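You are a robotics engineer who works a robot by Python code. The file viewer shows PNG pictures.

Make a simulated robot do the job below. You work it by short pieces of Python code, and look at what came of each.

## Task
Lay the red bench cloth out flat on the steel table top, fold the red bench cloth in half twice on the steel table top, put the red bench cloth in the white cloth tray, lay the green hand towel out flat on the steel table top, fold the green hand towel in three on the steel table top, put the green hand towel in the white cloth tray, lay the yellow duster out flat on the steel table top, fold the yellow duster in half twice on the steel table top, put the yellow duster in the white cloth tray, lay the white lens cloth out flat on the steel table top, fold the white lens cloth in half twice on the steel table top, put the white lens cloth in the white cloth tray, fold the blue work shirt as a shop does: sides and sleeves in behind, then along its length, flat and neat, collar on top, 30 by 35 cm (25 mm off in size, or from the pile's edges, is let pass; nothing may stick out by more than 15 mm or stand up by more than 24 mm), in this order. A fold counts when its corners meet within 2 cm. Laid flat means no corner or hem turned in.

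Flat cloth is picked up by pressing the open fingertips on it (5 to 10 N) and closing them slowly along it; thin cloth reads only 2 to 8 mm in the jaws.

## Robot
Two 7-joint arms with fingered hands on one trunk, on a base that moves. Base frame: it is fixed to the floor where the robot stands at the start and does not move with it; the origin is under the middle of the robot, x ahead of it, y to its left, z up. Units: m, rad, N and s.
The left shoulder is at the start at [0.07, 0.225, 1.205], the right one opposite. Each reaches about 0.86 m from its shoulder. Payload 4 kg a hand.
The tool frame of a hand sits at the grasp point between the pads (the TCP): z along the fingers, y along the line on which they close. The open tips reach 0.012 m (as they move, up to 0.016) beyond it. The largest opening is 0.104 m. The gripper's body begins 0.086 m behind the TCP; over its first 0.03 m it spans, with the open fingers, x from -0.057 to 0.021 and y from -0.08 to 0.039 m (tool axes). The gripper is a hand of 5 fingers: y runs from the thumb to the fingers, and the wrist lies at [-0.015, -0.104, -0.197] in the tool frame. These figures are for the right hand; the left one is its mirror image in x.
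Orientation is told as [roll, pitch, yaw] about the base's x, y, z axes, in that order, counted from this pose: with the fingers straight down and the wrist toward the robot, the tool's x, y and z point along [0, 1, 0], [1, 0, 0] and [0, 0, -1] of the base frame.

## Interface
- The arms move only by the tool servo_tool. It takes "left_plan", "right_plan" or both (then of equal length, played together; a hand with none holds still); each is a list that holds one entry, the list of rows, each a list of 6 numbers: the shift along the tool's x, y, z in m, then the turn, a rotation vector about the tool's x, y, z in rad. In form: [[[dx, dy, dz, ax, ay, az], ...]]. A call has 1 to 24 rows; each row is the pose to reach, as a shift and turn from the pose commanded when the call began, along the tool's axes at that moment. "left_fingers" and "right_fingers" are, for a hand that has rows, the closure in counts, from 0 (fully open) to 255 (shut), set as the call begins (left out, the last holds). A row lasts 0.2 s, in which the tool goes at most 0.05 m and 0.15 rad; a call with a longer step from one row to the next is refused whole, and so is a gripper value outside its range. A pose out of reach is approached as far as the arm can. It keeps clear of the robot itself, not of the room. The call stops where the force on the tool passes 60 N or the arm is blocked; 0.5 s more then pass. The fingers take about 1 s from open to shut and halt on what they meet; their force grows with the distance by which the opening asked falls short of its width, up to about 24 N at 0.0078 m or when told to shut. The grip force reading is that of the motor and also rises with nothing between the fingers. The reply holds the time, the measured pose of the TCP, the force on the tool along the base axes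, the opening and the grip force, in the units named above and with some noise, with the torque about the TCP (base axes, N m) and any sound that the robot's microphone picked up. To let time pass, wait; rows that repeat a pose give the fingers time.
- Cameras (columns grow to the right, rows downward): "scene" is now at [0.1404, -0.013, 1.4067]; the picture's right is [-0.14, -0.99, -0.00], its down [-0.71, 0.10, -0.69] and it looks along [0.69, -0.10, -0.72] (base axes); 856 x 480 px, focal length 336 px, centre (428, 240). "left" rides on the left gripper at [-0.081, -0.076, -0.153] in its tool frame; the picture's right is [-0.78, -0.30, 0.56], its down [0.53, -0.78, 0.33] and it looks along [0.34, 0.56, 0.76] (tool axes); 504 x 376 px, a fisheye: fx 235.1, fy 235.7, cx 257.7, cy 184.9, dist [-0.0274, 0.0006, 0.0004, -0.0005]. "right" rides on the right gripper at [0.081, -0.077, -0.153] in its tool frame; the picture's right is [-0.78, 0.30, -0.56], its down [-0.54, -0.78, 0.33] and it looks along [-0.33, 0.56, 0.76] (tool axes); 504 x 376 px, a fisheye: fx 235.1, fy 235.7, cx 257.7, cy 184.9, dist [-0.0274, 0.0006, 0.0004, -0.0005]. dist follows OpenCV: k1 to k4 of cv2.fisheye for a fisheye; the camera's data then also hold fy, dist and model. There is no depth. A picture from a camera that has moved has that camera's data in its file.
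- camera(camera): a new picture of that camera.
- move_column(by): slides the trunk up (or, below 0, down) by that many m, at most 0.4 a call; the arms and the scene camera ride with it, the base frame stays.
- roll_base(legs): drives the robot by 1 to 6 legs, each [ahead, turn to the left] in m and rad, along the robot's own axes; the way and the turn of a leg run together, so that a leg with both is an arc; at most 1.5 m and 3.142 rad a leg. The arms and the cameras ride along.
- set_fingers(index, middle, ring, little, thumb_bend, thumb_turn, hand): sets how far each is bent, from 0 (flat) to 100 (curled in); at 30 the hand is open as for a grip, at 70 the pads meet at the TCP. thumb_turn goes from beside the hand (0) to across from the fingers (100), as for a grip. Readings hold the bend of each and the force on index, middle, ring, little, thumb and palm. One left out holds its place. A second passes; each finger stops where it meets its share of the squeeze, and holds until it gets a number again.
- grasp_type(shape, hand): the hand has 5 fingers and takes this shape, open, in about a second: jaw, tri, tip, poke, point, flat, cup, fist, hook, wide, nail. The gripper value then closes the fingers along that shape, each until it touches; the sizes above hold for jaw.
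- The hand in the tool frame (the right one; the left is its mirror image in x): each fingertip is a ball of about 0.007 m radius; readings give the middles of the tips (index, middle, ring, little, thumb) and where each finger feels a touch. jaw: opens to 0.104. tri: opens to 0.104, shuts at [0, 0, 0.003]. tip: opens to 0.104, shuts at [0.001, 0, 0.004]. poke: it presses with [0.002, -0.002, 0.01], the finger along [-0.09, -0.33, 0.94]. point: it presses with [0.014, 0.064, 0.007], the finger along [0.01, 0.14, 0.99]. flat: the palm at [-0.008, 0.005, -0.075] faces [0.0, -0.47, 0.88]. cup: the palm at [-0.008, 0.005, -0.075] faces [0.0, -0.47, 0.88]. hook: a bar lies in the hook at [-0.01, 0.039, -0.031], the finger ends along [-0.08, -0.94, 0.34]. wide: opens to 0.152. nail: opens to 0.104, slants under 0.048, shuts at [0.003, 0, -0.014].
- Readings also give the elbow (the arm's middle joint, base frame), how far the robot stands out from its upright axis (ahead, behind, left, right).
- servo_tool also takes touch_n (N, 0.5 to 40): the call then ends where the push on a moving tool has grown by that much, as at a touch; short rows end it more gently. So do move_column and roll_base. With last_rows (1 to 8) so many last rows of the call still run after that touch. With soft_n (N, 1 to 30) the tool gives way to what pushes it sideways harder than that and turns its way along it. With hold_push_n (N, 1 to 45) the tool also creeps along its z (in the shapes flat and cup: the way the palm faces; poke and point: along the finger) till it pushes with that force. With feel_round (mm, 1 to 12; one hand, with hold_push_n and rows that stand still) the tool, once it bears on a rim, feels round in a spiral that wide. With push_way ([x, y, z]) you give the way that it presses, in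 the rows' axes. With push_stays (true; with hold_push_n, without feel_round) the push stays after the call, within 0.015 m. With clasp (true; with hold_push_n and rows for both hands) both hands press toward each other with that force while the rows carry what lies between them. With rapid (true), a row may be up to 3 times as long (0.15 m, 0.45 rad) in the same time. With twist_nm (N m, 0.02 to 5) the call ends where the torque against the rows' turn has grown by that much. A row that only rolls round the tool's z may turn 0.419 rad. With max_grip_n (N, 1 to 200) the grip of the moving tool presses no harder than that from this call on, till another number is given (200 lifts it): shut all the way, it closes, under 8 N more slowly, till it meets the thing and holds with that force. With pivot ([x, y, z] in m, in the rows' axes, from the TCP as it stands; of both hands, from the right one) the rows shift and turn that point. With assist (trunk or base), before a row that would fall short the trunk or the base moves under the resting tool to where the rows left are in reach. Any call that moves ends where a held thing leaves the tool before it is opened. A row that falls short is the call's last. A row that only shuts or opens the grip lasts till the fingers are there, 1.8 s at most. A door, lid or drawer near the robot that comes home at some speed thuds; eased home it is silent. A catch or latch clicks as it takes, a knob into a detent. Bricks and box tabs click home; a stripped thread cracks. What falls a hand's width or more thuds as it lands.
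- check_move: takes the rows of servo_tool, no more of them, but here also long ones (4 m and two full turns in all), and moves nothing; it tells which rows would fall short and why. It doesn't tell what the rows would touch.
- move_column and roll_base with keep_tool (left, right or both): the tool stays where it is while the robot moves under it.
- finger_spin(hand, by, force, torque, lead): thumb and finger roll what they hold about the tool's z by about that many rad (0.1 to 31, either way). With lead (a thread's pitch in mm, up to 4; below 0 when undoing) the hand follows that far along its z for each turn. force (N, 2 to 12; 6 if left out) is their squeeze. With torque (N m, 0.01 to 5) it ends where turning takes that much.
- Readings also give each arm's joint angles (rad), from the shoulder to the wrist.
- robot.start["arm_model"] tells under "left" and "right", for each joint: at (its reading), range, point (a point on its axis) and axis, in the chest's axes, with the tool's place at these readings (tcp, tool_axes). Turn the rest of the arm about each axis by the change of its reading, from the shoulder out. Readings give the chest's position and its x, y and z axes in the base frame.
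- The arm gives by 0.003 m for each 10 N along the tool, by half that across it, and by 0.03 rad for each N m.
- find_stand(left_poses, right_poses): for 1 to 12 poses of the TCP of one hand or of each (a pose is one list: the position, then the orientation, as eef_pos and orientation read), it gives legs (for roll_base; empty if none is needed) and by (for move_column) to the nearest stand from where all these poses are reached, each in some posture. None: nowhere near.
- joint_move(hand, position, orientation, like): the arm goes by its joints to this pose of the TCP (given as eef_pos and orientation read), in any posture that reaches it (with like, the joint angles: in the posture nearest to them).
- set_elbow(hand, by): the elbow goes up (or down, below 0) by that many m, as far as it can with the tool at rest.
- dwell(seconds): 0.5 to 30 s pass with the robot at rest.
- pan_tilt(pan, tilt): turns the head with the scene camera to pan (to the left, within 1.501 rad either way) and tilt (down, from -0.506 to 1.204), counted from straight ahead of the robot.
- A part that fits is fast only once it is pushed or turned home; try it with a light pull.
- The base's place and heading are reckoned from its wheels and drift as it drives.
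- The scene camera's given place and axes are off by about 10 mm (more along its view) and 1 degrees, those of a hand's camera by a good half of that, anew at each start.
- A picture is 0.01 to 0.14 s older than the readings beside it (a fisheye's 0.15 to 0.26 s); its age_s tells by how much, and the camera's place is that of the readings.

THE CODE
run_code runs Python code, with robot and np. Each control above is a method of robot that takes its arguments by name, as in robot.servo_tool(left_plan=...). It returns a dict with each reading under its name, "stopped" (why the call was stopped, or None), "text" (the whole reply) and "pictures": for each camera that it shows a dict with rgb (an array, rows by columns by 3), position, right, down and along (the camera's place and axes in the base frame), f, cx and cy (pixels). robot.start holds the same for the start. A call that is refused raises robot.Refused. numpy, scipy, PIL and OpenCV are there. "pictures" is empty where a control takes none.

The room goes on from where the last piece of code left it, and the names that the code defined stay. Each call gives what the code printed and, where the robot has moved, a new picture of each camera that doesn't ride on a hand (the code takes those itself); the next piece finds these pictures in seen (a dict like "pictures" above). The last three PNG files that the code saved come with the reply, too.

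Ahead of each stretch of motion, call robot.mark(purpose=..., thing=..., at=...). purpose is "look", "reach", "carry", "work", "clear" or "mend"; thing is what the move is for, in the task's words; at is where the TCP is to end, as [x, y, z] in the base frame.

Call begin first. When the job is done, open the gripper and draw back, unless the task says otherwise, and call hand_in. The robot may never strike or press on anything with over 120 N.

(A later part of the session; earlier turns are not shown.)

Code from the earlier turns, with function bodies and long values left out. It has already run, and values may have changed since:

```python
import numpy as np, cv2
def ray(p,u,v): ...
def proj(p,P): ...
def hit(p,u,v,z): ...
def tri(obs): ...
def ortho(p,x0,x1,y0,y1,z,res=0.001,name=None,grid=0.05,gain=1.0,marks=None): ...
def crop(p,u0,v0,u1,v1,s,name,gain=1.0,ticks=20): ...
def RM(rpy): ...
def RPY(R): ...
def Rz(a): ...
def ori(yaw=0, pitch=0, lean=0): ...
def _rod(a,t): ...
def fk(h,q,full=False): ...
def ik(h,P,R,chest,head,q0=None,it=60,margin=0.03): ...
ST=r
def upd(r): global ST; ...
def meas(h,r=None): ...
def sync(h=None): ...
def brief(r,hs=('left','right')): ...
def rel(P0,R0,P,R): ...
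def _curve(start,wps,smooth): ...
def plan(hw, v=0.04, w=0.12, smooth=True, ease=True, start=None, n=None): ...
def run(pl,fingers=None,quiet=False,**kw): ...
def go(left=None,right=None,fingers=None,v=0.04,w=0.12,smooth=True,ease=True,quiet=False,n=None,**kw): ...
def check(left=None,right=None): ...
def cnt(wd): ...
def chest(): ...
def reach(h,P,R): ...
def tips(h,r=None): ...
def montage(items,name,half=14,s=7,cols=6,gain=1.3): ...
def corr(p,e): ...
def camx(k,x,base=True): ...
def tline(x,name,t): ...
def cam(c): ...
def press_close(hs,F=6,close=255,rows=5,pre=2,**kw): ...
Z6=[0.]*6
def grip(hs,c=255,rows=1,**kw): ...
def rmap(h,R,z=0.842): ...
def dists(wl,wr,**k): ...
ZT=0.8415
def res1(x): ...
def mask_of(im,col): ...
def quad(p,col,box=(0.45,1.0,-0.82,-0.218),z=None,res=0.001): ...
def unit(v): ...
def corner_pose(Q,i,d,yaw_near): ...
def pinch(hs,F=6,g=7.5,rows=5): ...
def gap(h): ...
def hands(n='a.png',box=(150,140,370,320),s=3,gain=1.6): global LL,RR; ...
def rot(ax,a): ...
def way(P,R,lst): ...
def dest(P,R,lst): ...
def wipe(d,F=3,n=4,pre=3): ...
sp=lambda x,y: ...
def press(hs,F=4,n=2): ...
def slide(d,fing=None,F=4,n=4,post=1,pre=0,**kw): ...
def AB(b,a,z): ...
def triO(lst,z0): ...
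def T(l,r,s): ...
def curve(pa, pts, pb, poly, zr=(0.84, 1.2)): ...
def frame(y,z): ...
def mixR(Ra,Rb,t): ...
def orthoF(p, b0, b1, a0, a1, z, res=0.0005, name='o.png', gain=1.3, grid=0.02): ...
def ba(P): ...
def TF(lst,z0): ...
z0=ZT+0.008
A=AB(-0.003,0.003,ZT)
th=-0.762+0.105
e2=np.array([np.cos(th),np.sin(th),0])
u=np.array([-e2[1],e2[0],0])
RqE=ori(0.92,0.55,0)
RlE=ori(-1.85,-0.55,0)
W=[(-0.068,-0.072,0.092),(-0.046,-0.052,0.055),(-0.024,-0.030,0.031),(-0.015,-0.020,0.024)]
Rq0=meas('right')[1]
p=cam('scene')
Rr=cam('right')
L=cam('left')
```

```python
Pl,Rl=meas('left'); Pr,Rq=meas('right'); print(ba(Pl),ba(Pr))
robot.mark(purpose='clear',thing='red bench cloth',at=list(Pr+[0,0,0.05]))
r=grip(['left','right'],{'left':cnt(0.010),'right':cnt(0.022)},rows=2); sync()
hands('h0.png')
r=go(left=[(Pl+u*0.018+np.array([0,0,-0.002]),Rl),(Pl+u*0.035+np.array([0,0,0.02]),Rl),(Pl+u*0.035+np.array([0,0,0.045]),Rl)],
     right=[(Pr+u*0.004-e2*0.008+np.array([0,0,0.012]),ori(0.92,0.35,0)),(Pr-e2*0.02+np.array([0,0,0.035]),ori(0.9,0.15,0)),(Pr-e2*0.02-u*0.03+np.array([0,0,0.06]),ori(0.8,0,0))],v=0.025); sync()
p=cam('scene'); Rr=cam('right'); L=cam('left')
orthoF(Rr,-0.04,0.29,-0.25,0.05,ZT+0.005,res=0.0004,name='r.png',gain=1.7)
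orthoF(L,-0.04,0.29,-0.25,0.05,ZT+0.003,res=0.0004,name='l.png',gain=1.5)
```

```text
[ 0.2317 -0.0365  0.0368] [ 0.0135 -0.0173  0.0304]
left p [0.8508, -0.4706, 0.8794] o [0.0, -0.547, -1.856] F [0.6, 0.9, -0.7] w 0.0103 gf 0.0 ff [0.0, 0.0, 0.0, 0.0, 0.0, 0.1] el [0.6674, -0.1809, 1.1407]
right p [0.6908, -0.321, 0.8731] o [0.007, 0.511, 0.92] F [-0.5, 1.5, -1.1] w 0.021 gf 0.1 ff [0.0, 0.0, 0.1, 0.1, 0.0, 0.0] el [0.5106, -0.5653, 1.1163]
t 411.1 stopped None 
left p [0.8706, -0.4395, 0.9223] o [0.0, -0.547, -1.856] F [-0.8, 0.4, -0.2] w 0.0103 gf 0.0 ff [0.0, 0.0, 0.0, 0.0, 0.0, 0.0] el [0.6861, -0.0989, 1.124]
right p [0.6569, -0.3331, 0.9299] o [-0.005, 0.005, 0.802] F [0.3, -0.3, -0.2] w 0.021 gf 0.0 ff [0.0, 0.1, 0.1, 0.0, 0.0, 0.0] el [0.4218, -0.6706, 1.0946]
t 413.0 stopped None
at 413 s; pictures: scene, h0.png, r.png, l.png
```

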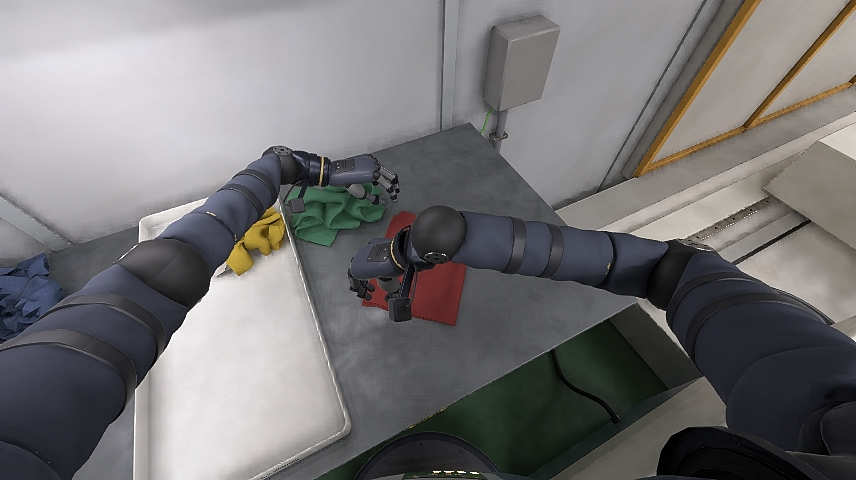

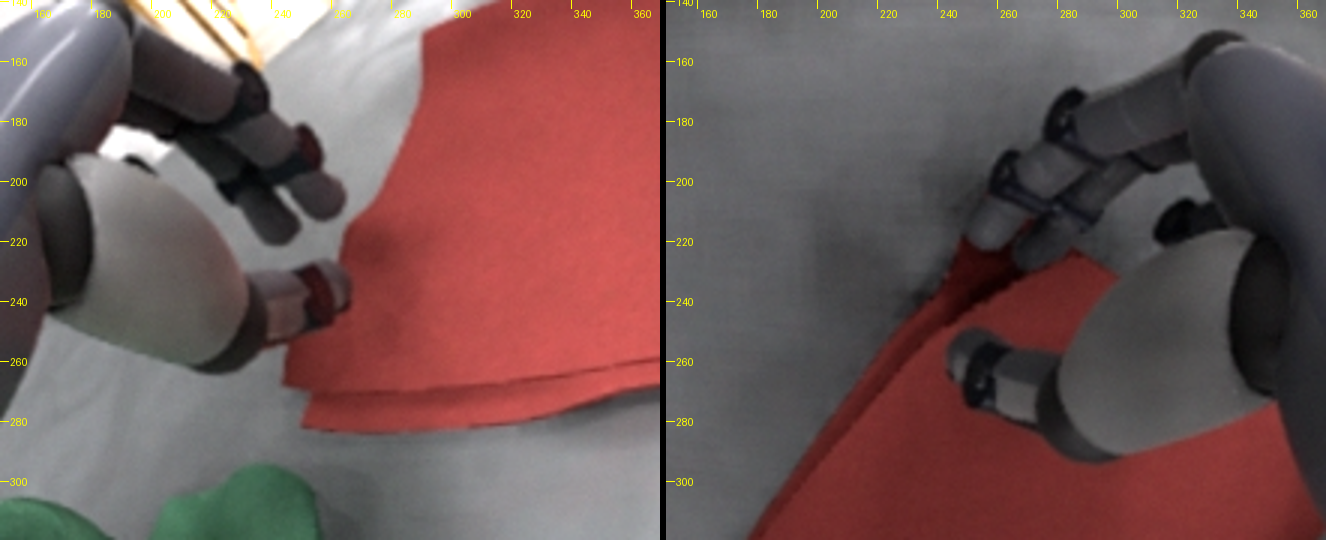

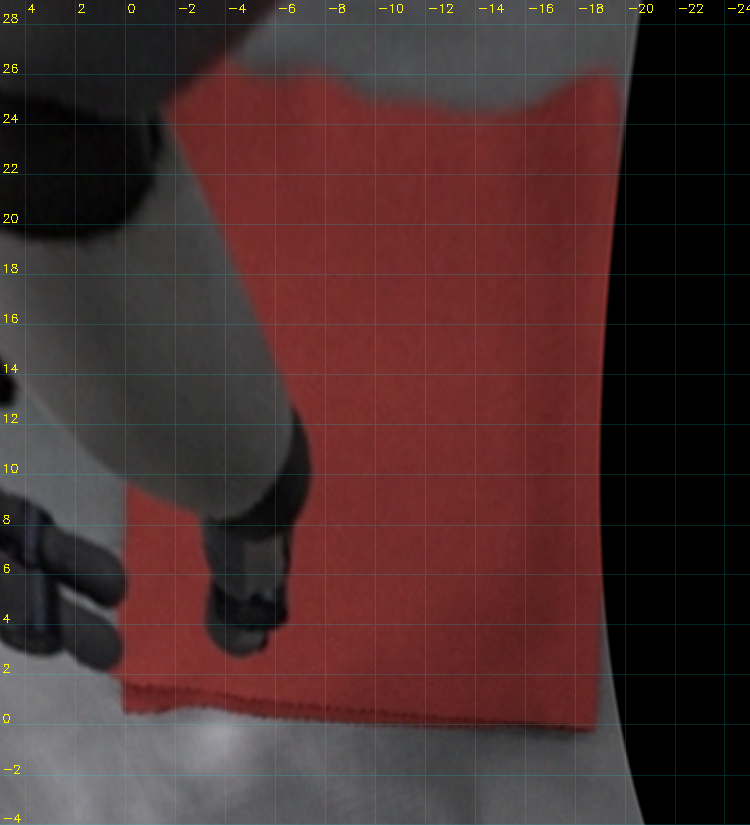

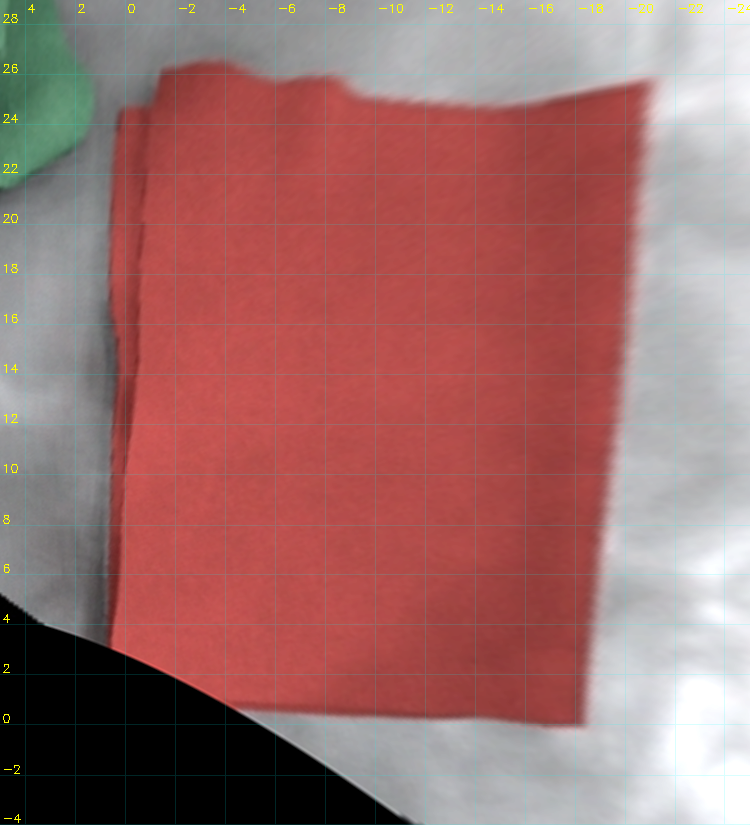

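```python
Pl,Rl=meas('left'); tl=tips('left')[4]-Pl
Pt=AB(0.232,-0.002,ZT+0.008+0.014)-tl
Rq=ori(0.85,0,0)
robot.mark(purpose='work',thing='red bench cloth',at=list(Pt))
r=go(left=[(Pt+np.array([0,0,0.015]),Rl),(Pt,Rl)],right=[(AB(0.04,-0.03,0.895),Rq),(AB(0.052,-0.027,0.868),Rq)],v=0.03); sync()
L=cam('left'); Rr=cam('right')
print([ba(t) for t in tips('left')[[0,1,4]]],[ba(t) for t in tips('right')[[0,1,4]]])
orthoF(L,0.16,0.29,-0.09,0.04,ZT+0.002,res=0.00016,name='l.png',gain=1.6,grid=0.01)
orthoF(Rr,-0.02,0.11,-0.09,0.04,ZT+0.003,res=0.00016,name='r.png',gain=1.8,grid=0.01)
```

```text
SHORT left 0.0196 0.004
SHORT right 0.0322 0.003
left p [0.8686, -0.4498, 0.8919] o [0.001, -0.551, -1.856] F [0.2, 0.6, 0.0] w 0.0103 gf 0.1 ff [0.0, 0.1, 0.1, 0.0, 0.0, 0.0] el [0.6771, -0.1649, 1.1456]
right p [0.7023, -0.3475, 0.8973] o [0.002, -0.002, 0.848] F [0.4, 0.3, -0.1] w 0.021 gf 0.2 ff [0.1, 0.0, 0.0, 0.0, 0.0, 0.0] el [0.4306, -0.6614, 1.0965]
t 414.1 stopped None 
[array([ 0.2304, -0.0261,  0.0535]), array([ 0.2461, -0.0206,  0.0534]), array([ 0.2298, -0.0019,  0.0415])] [array([ 0.0317, -0.0128,  0.0519]), array([ 0.0498, -0.013 ,  0.0518]), array([ 0.0381, -0.0502,  0.053 ])]
at 414 s; pictures: scene, l.png, r.png
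```

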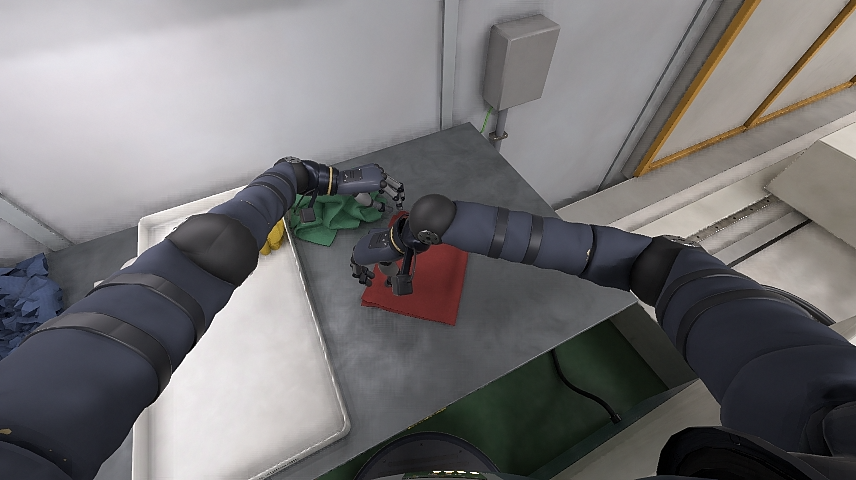

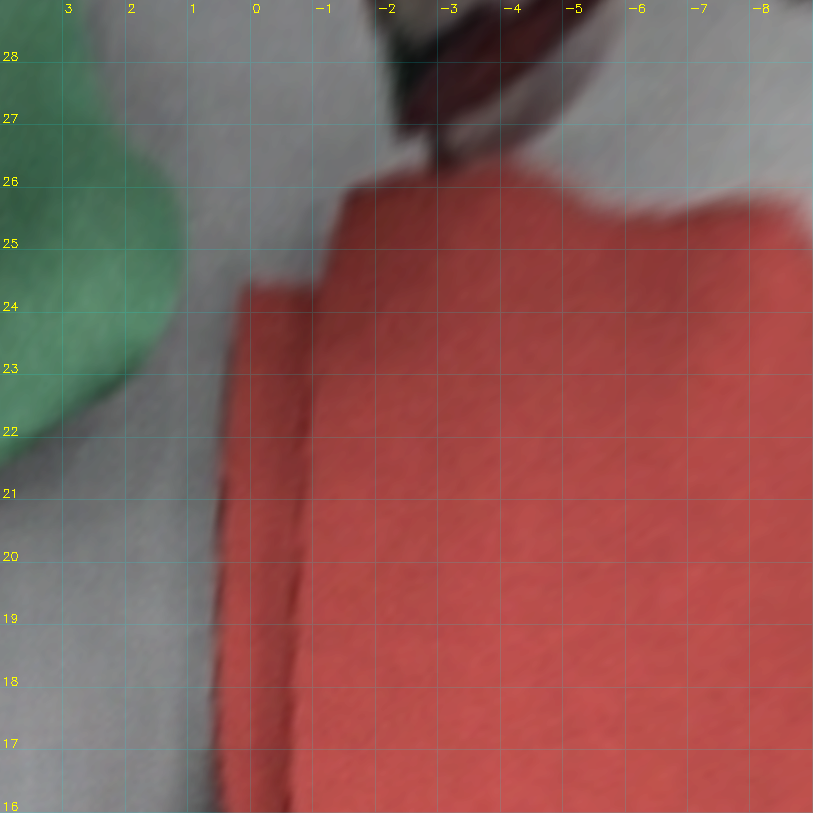

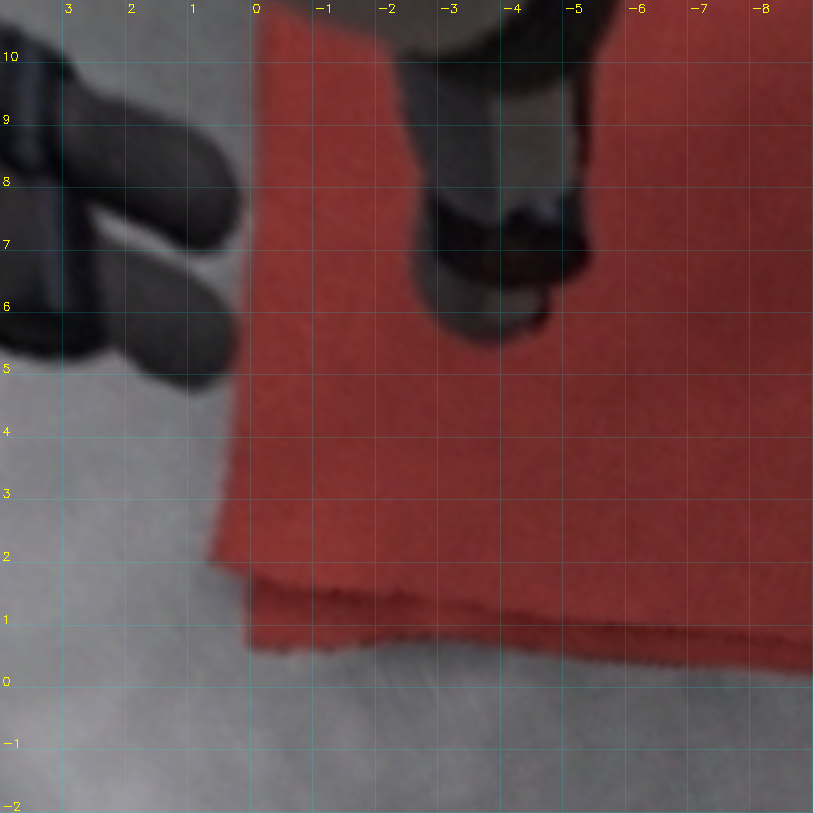

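```python
print(r['text'][:900])
Pl,Rl=meas('left')
for name,Rq2 in [('a',ori(0.85,0,0)),('b',ori(0.5,-0.2,0)),('c',ori(0.2,0,0))]:
    r2=check(left=[(Pt-np.array([0,0,0.014]),Rl)],right=[(AB(0.045,-0.027,0.855),Rq2)]); print(name,r2['text'][:250].split('left fingertips')[0])
```

```text
t: 414.1
left_eef_pos: [0.8686, -0.4498, 0.8919]
left_orientation: [0.001, -0.551, -1.856]
left_force: [0.2, 0.6, 0.0]
left_ft_torque: [0.01, 0.01, 0.02]
left_gripper_width: 0.0103
left_gripper_force: 0.1
left_shape: tri
left_bend: [66.0, 66.0, 95.0, 96.0, 66.0, 100.0]
left_finger forces: [0.0, 0.1, 0.1, 0.0, 0.0, 0.0]
left_fingertips: [[-0.0086, 0.0127, 0.0041], [0.008, 0.0131, 0.0045], [0.0252, -0.007, -0.0559], [0.0362, -0.0081, -0.0616], [-0.0004, -0.013, 0.0025]]
left_joint angles: [1.093, 0.002, -0.941, 0.099, 2.185, -1.283, -1.916]
left_elbow: [0.6771, -0.1649, 1.1456]
left hand out of reach, approached as far as the arm can: row 3 (row 3: the arm is stretched; short by 0.006 m and 0.0 rad)
right_eef_pos: [0.7023, -0.3475, 0.8973]
right_orientation: [0.002, -0.002, 0.848]
right_force: [0.4, 0.3, -0.1]
right_ft_torque: [0.02, 0.03, 0.01]
right_gripper_width: 0.021
right_gripper_for
left hand would fall short: row 1 (row 1: the arm is stretched; short by 0.032 m and 0.0 rad; the last pose is in reach with the trunk moved by -0.05 m; with assist the robot looks for a place from which the rows are in reach)
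left fingertips at the last pose, as now bent (base frame): [[0.86, -0.461, 0.863], [0.876, -0.467, 0.864], [0.905, -0.425, 0.904], [0.917, -0.424, 0.909], [0.874, -0.443, 0.851]]
right fingertips at the last pose, as now bent (base frame): [[0.715, -0.327, 0.85], [0.729, -0.338, 0.85], [0.724, -0.368, 0.909], [0.731, -0.377, 0.916], [0.697, -0.361, 0.851]]
a left hand would fall short: row 1 (row 1: the arm is stretched; short by 0.032 m and 0.0 rad; the last pose is in reach with the trunk moved by -0.05 m; with assist the robot looks for a place from which the rows are in reach)

left hand would fall short: row 1 (row 1: the arm is stretched; short by 0.032 m and 0.0 rad; the last pose is in reach with the trunk moved by -0.05 m; with assist the robot looks for a place from which the rows are in reach)
left fingertips at the last pose, as now bent (base frame): [[0.86, -0.461, 0.863], [0.876, -0.467, 0.864], [0.905, -0.425, 0.904], [0.917, -0.424, 0.909], [0.874, -0.443, 0.851]]
right fingertips at the last pose, as now bent (base frame): [[0.721, -0.33, 0.853], [0.731, -0.345, 0.854], [0.706, -0.377, 0.906], [0.708, -0.388, 0.913], [0.694, -0.355, 0.847]]
b left hand would fall short: row 1 (row 1: the arm is stretched; short by 0.032 m and 0.0 rad; the last pose is in reach with the trunk moved by -0.05 m; with assist the robot looks for a place from which the rows are in reach)

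left hand would fall short: row 1 (row 1: the arm is stretched; short by 0.032 m and 0.0 rad; the last pose is in reach with the trunk moved by -0.05 m; with assist the robot looks for a place from which the rows are in reach)
left fingertips at the last pose, as now bent (base frame): [[0.86, -0.461, 0.863], [0.876, -0.467, 0.864], [0.905, -0.425, 0.904], [0.917, -0.424, 0.909], [0.874, -0.443, 0.851]]
right fingertips at the last pose, as now bent (base frame): [[0.725, -0.334, 0.85], [0.73, -0.352, 0.85], [0.708, -0.372, 0.909], [0.708, -0.384, 0.916], [0.691, -0.351, 0.851]]
c left hand would fall short: row 1 (row 1: the arm is stretched; short by 0.032 m and 0.0 rad; the last pose is in reach with the trunk moved by -0.05 m; with assist the robot looks for a place from which the rows are in reach)
at 414 s; pictures: scene
```

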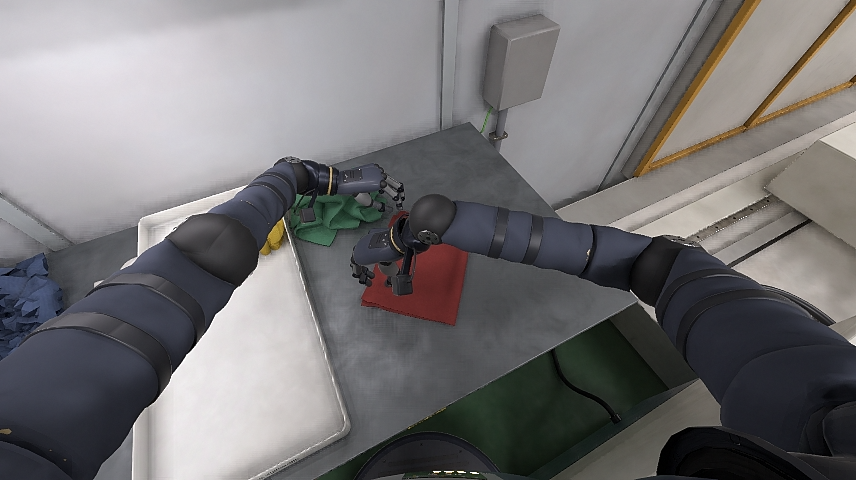

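```python
def tipP(h,k,target,R): return np.array(target)-R@np.array(ST[h+'_fingertips'][k])
Rl=ori(-1.42,-0.4,0); Rq=ori(0.2,-0.5,0)
Pt=tipP('left',4,AB(0.228,-0.0005,ZT+0.008),Rl); Pq=tipP('right',4,AB(0.045,-0.012,ZT+0.0095),Rq)
wl=[(Pt+[0,0,0.025],Rl),(Pt+[0,0,0.004],Rl)]; wr=[(Pq+[-0.005,0,0.03],Rq),(Pq+[0,0,0.004],Rq)]
r2=check(left=wl+[(Pt,Rl)],right=wr+[(Pq,Rq)]); ok='every row is in reach' in r2['text']
if ok:
    r=go(left=wl,right=wr,v=0.03); sync()
    L=cam('left'); Rr=cam('right')
    print([ba(t) for t in tips('left')[[0,1,4]]],[ba(t) for t in tips('right')[[0,1,4]]])
    hands('h.png',box=(190,190,330,300),s=5)
```

```text
every row is in reach
left fingertips at the last pose, as now bent (base frame): [[0.867, -0.463, 0.86], [0.884, -0.462, 0.86], [0.894, -0.418, 0.908], [0.905, -0.413, 0.913], [0.872, -0.439, 0.851]]
right fingertips at the last pose, as now bent (base frame): [[0.749, -0.32, 0.866], [0.754, -0.337, 0.867], [0.707, -0.363, 0.906], [0.704, -0.375, 0.911], [0.719, -0.335, 0.849]]
left p [0.872, -0.4497, 0.8609] o [-0.001, -0.396, -1.418] F [-0.2, 0.4, -0.1] w 0.0103 gf 0.1 ff [0.1, 0.0, 0.0, 0.0, 0.0, 0.0] el [0.6767, -0.0448, 1.0962]
right p [0.7329, -0.3305, 0.8661] o [-0.002, -0.499, 0.2] F [0.4, -1.2, 0.2] w 0.021 gf 0.1 ff [0.0, 0.0, 0.0, 0.1, 0.0, 0.1] el [0.3065, -0.5703, 0.9778]
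t 416.6 stopped None 
[array([ 0.24  , -0.0241,  0.0205]), array([ 0.2518, -0.0125,  0.0203]), array([ 0.2281, -0.0014,  0.0121])] [array([0.0582, 0.0201, 0.0297]), array([0.0724, 0.0089, 0.0302]), array([ 0.0433, -0.0106,  0.0131])]
at 417 s; pictures: scene, h.png
```

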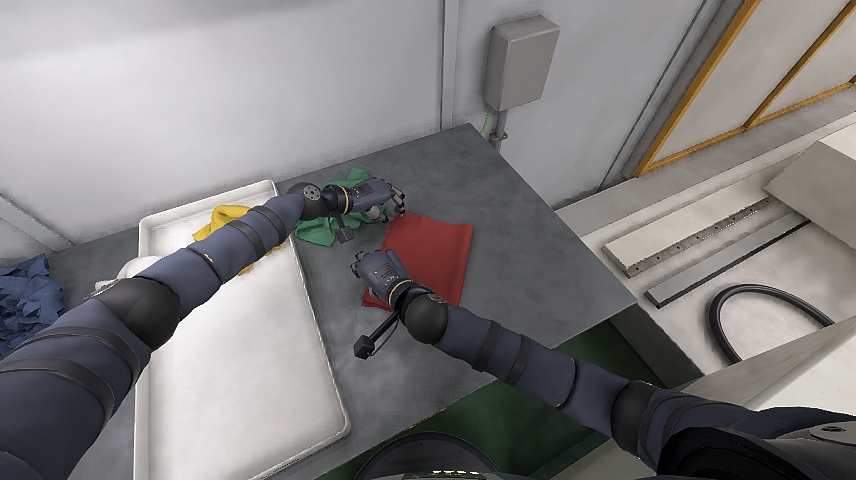

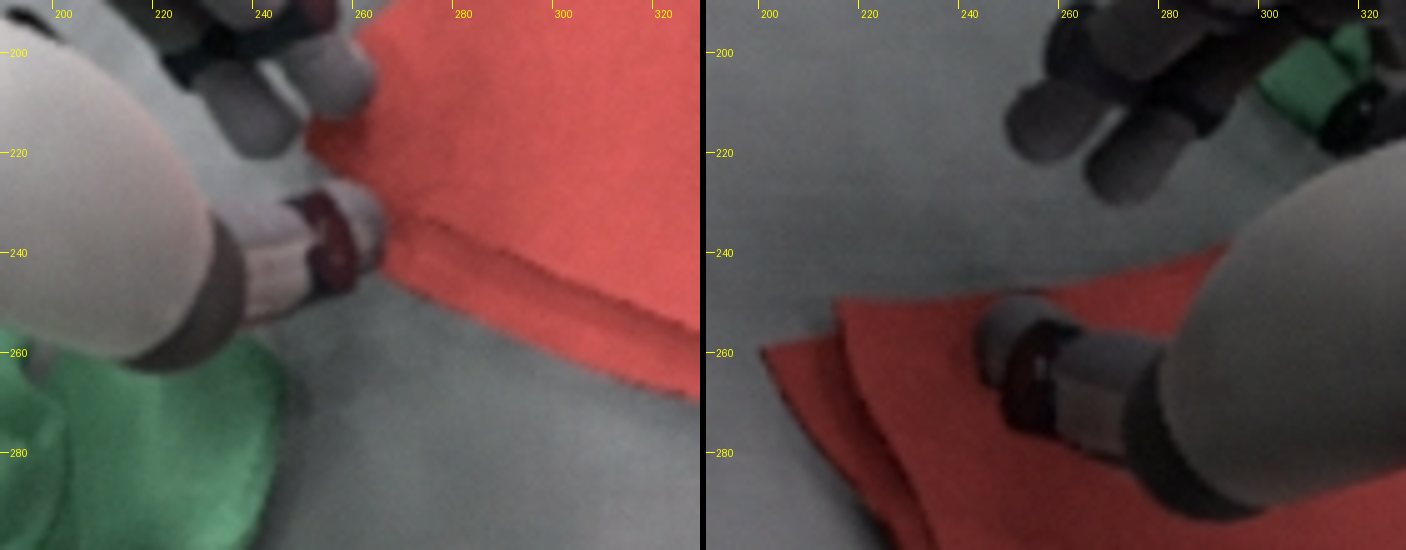

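```python
def down(h): return [float(v) for v in meas(h)[1].T@np.array([0,0,-1.0])]
r=upd(robot.servo_tool(left_plan=[[Z6]*4],hold_push_n=5,push_way=down('left'),push_stays=True)); brief(r,['left']); sync()
Pr,Rq=meas('right')
rows=[Z6]*4+[rel(Pr,Rq,Pr-e2*0.014*(k+1)/3,Rq) for k in range(3)]
r=upd(robot.servo_tool(right_plan=[rows],hold_push_n=2.0,push_way=down('right'))); brief(r,['left','right']); sync()
print([ba(t) for t in tips('left')[[4]]],[ba(t) for t in tips('right')[[4]]])
hands('h.png',box=(190,190,330,300),s=5)
```

```text
left p [0.8731, -0.4497, 0.8576] o [0.001, -0.398, -1.42] F [-0.6, 0.8, 3.3] w 0.0104 gf 0.0 ff [0.0, 0.0, 0.0, 0.1, 0.0, 0.0] el [0.6718, -0.0499, 1.0929]
t 417.6 stopped None 
left p [0.8723, -0.4501, 0.8586] o [0.001, -0.4, -1.42] F [-0.6, 0.1, 6.4] w 0.0106 gf 0.1 ff [0.0, 0.0, 0.1, 0.0, 0.1, 0.1] el [0.6728, -0.0537, 1.089]
right p [0.7217, -0.3222, 0.8624] o [-0.004, -0.5, 0.202] F [1.3, -0.9, 2.2] w 0.0201 gf 0.0 ff [0.0, 0.0, 0.0, 0.0, 0.0, 0.0] el [0.2962, -0.5637, 0.9755]
t 419.4 stopped None 
[array([ 0.2291, -0.0022,  0.0093])] [array([ 0.0314, -0.0101,  0.0098])]
at 419 s; pictures: scene, h.png
```

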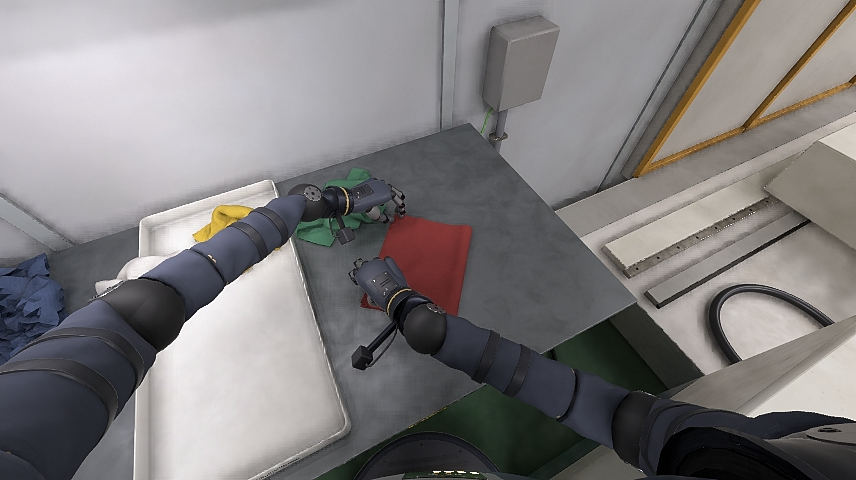

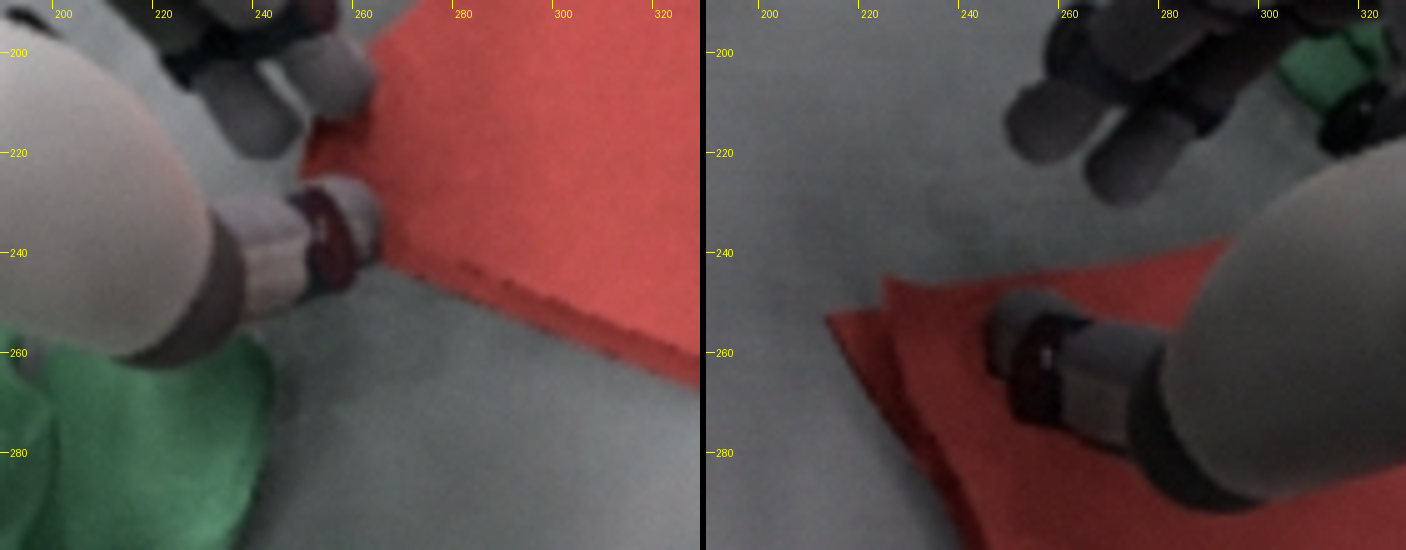

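```python
Pl,Rl=meas('left'); Pr,Rq=meas('right')
robot.mark(purpose='reach',thing='red bench cloth',at=list(AB(0.21,-0.165,0.9)))
Rq2=ori(th+0.85,0,0)
wl=[(Pl+[0,0,0.02],Rl),(Pl+[-0.005,0.005,0.04],Rl),(Pl+[-0.015,0.01,0.05],ori(-1.3,-0.25,0)),(Pl+[-0.02,0.015,0.055],ori(-1.25,-0.2,0))]
wr=[(Pr+[0,0,0.025],Rq),(AB(0.06,-0.08,0.92),ori(0.2,-0.25,0)),(AB(0.15,-0.155,0.915),Rq2),(AB(0.21,-0.168,0.90),Rq2)]
r=go(left=wl,right=wr,fingers={'right':cnt(0.046)},v=0.04); sync()
p=cam('scene'); Rr=cam('right'); L=cam('left')
orthoF(L,0.16,0.29,-0.09,0.04,ZT+0.003,res=0.00016,name='l.png',gain=1.6,grid=0.01)
orthoF(Rr,0.10,0.29,-0.22,0.03,ZT+0.005,res=0.00025,name='r.png',gain=1.8,grid=0.02)
orthoF(p,-0.04,0.29,-0.25,0.05,ZT+0.004,res=0.0004,name='o.png',gain=1.5)
```

```text
left p [0.8525, -0.4357, 0.9098] o [-0.005, -0.198, -1.246] F [0.3, 0.3, 0.0] w 0.0105 gf 0.1 ff [0.0, 0.0, 0.1, 0.0, 0.0, 0.0] el [0.717, -0.0206, 1.1804]
right p [0.7566, -0.5589, 0.8981] o [0.001, 0.002, 0.198] F [0.0, 0.1, 0.0] w 0.0456 gf 0.1 ff [0.0, 0.1, 0.0, 0.0, 0.1, 0.0] el [0.365, -0.6957, 1.0796]
t 422.0 stopped None
at 422 s; pictures: scene, l.png, r.png, o.png
```

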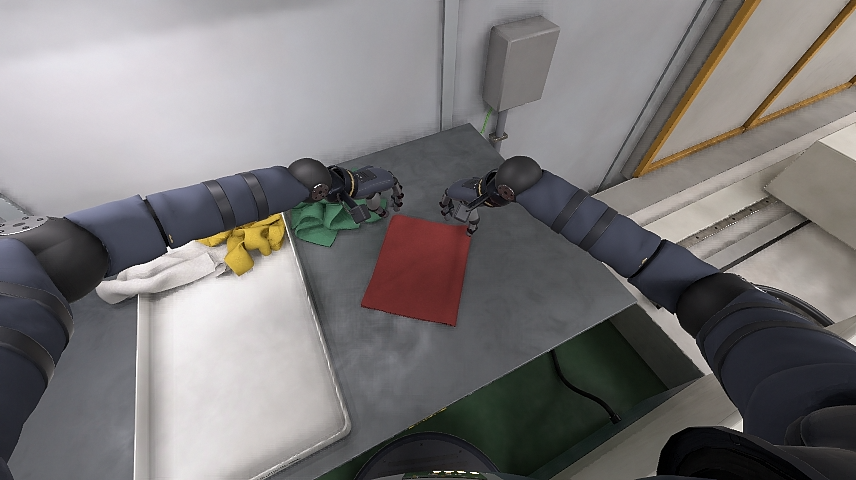

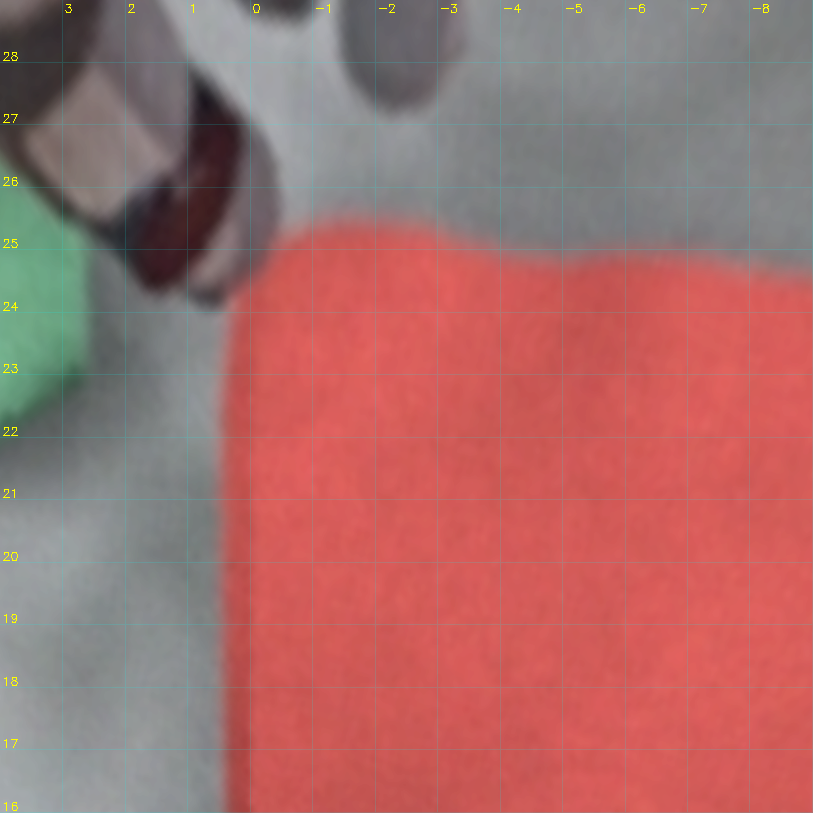

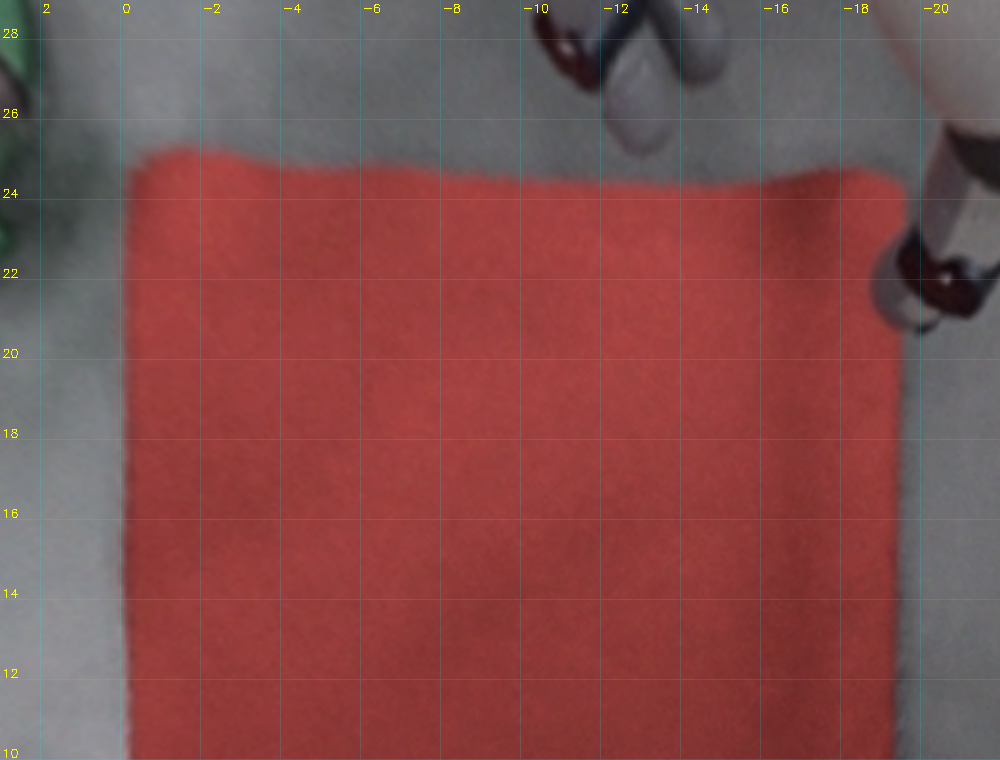

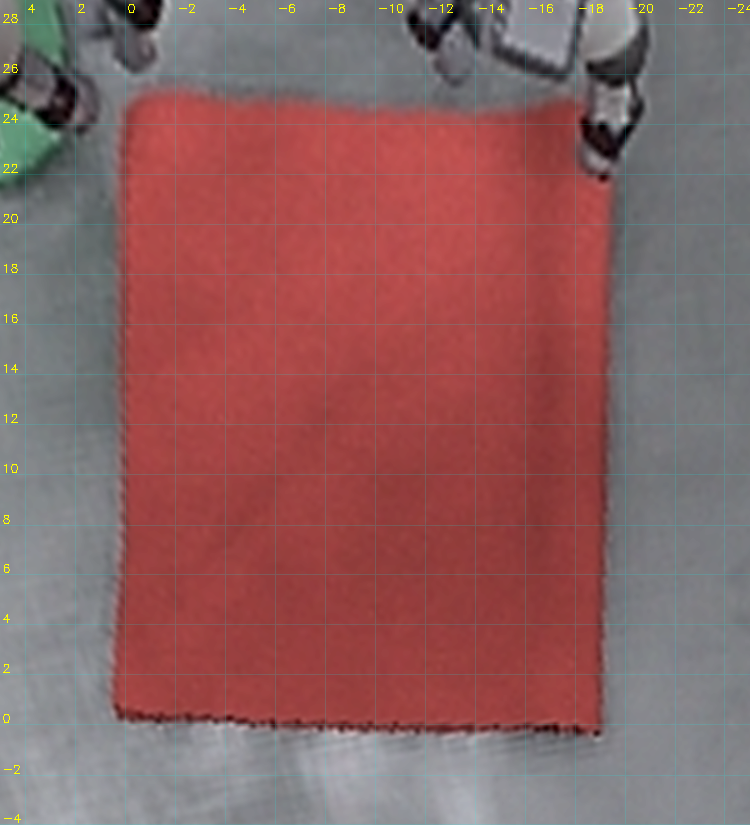

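```python
Rq=ori(th+0.3,0,0)
P=AB(0.2195,-0.174,0.8555)
robot.mark(purpose='reach',thing='red bench cloth',at=list(P))
Pl,Rl=meas('left')
wl=[(AB(0.245,0.02,0.915),ori(-1.2,-0.15,0)),(AB(0.25,0.025,0.915),ori(-1.15,-0.1,0))]
r=go(right=[(P+[0,0,0.022],Rq),(P,Rq)],fingers={'right':cnt(0.031)},v=0.025); sync()
press(['right'],6)
print([ba(t) for t in tips('right')[[0,1,4]]],ST['right_ft_torque'],ST['right_force'])
hands('h.png')
```

```text
right p [0.7564, -0.5687, 0.8572] o [0.002, -0.001, -0.36] F [0.2, -0.1, 1.1] w 0.0325 gf 0.1 ff [0.0, 0.0, 0.1, 0.1, 0.1, 0.0] el [0.3609, -0.6545, 1.0388]
t 424.1 stopped None 
press [(0.8532, 7.6, [0.0, 0.1, 0.0, 0.0, 0.0, 0.0])]
[array([ 0.2372, -0.1596,  0.0086]), array([ 0.2434, -0.1756,  0.0076]), array([ 0.1952, -0.181 ,  0.0086])] [-0.02, -0.11, -0.02] [-0.8, -0.3, 7.6]
at 425 s; pictures: scene, h.png
```

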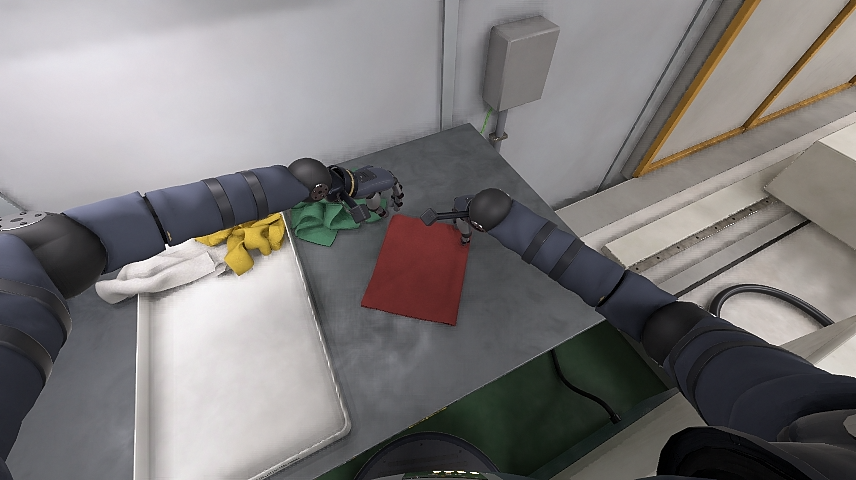

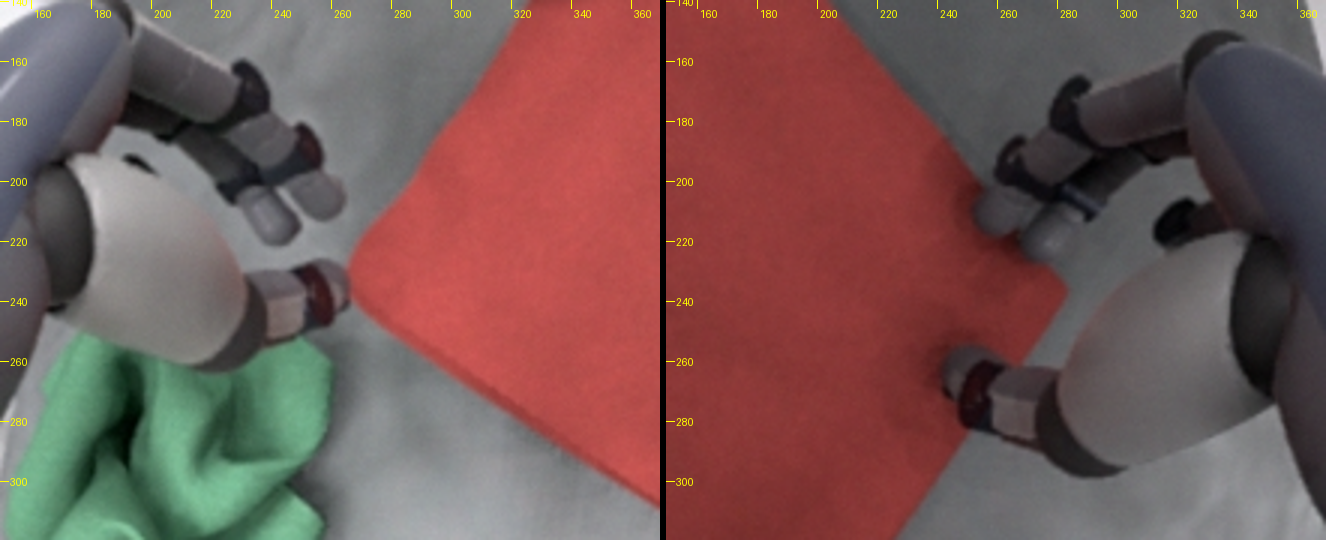

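```python
def cop(h):
    P,R=meas(h); F=np.array(ST[h+'_force']); t=np.array(ST[h+'_ft_torque']); rz=-0.011
    r_=np.array([(rz*F[0]-t[1])/F[2],(t[0]+rz*F[1])/F[2],0]); return float(r_@R[:,1])
def tilt(h,ang,F=7,rows=2):
    # ang>0 lowers the thumb
    r=upd(robot.servo_tool(**{h+'_plan':[[[0,0,0,-ang,0,0]]*rows]},hold_push_n=F)); sync(); return r
P,R=meas('right'); print('cop',cop('right'), (R@rot(np.array([1.,0,0]),-0.1))@np.array([0,-0.03,0]))
tilt('right',0.015); print('cop',cop('right'),ST['right_force'],[ba(t) for t in tips('right')[[0,1,4]]])
```

```text
cop 0.015413131618288283 [-0.0279  0.0104 -0.0033]
cop -0.0031847499611204143 [-0.1, -0.2, 6.9] [array([ 0.2373, -0.1569,  0.0081]), array([ 0.2431, -0.1745,  0.0086]), array([ 0.1957, -0.179 ,  0.0083])]
at 426 s; pictures: scene
```

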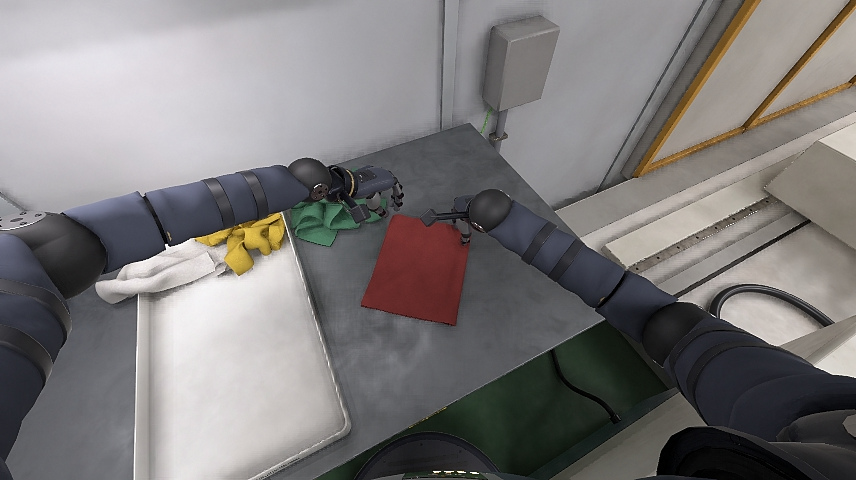

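```python
P,R=meas('right')
r=slide({'right':-R[:,1]*[1,1,0]*0.016},{'right':255},F=7,n=5,post=2,max_grip_n=7); print(gap('right'))
hands('h0.png')
P,R=meas('right'); print(ba(P))
robot.mark(purpose='work',thing='red bench cloth',at=list(AB(0.18,-0.165,ZT+0.085)))
RqL=rot(e2,0.25)@ori(th+0.45,0,0)
print(np.round(ba(P+RqL@[-0.015,-0.104,-0.197])-ba(P),3))
r=go(right=[(AB(0.198,-0.176,ZT+0.045),R),(AB(0.18,-0.165,ZT+0.085),RqL)],v=0.025); sync(); print(gap('right'))
hands('h.png',box=(160,70,380,290),s=3)
p=cam('scene'); crop(p,345,185,495,335,6,'c.png',gain=1.5)
```

```text
right p [0.7423, -0.5627, 0.8549] o [0.004, -0.021, -0.361] F [0.5, 1.2, 7.2] w 0.0 gf 7.8 ff [0.0, 0.1, 0.1, 0.0, 0.0, 0.0] el [0.344, -0.6573, 1.0393]
t 428.3 stopped None 
[0.0187, 0.021]
[ 0.2026 -0.1774  0.0134]
[-0.087 -0.106  0.176]
right p [0.7331, -0.5397, 0.9197] o [0.223, -0.103, -0.221] F [-0.7, 0.4, -0.5] w 0.0 gf 7.1 ff [0.0, 0.0, 0.1, 0.0, 0.1, 0.0] el [0.3141, -0.6848, 1.0504]
t 430.5 stopped None 
[0.0172, 0.0189]
at 431 s; pictures: scene, h0.png, h.png, c.png
```

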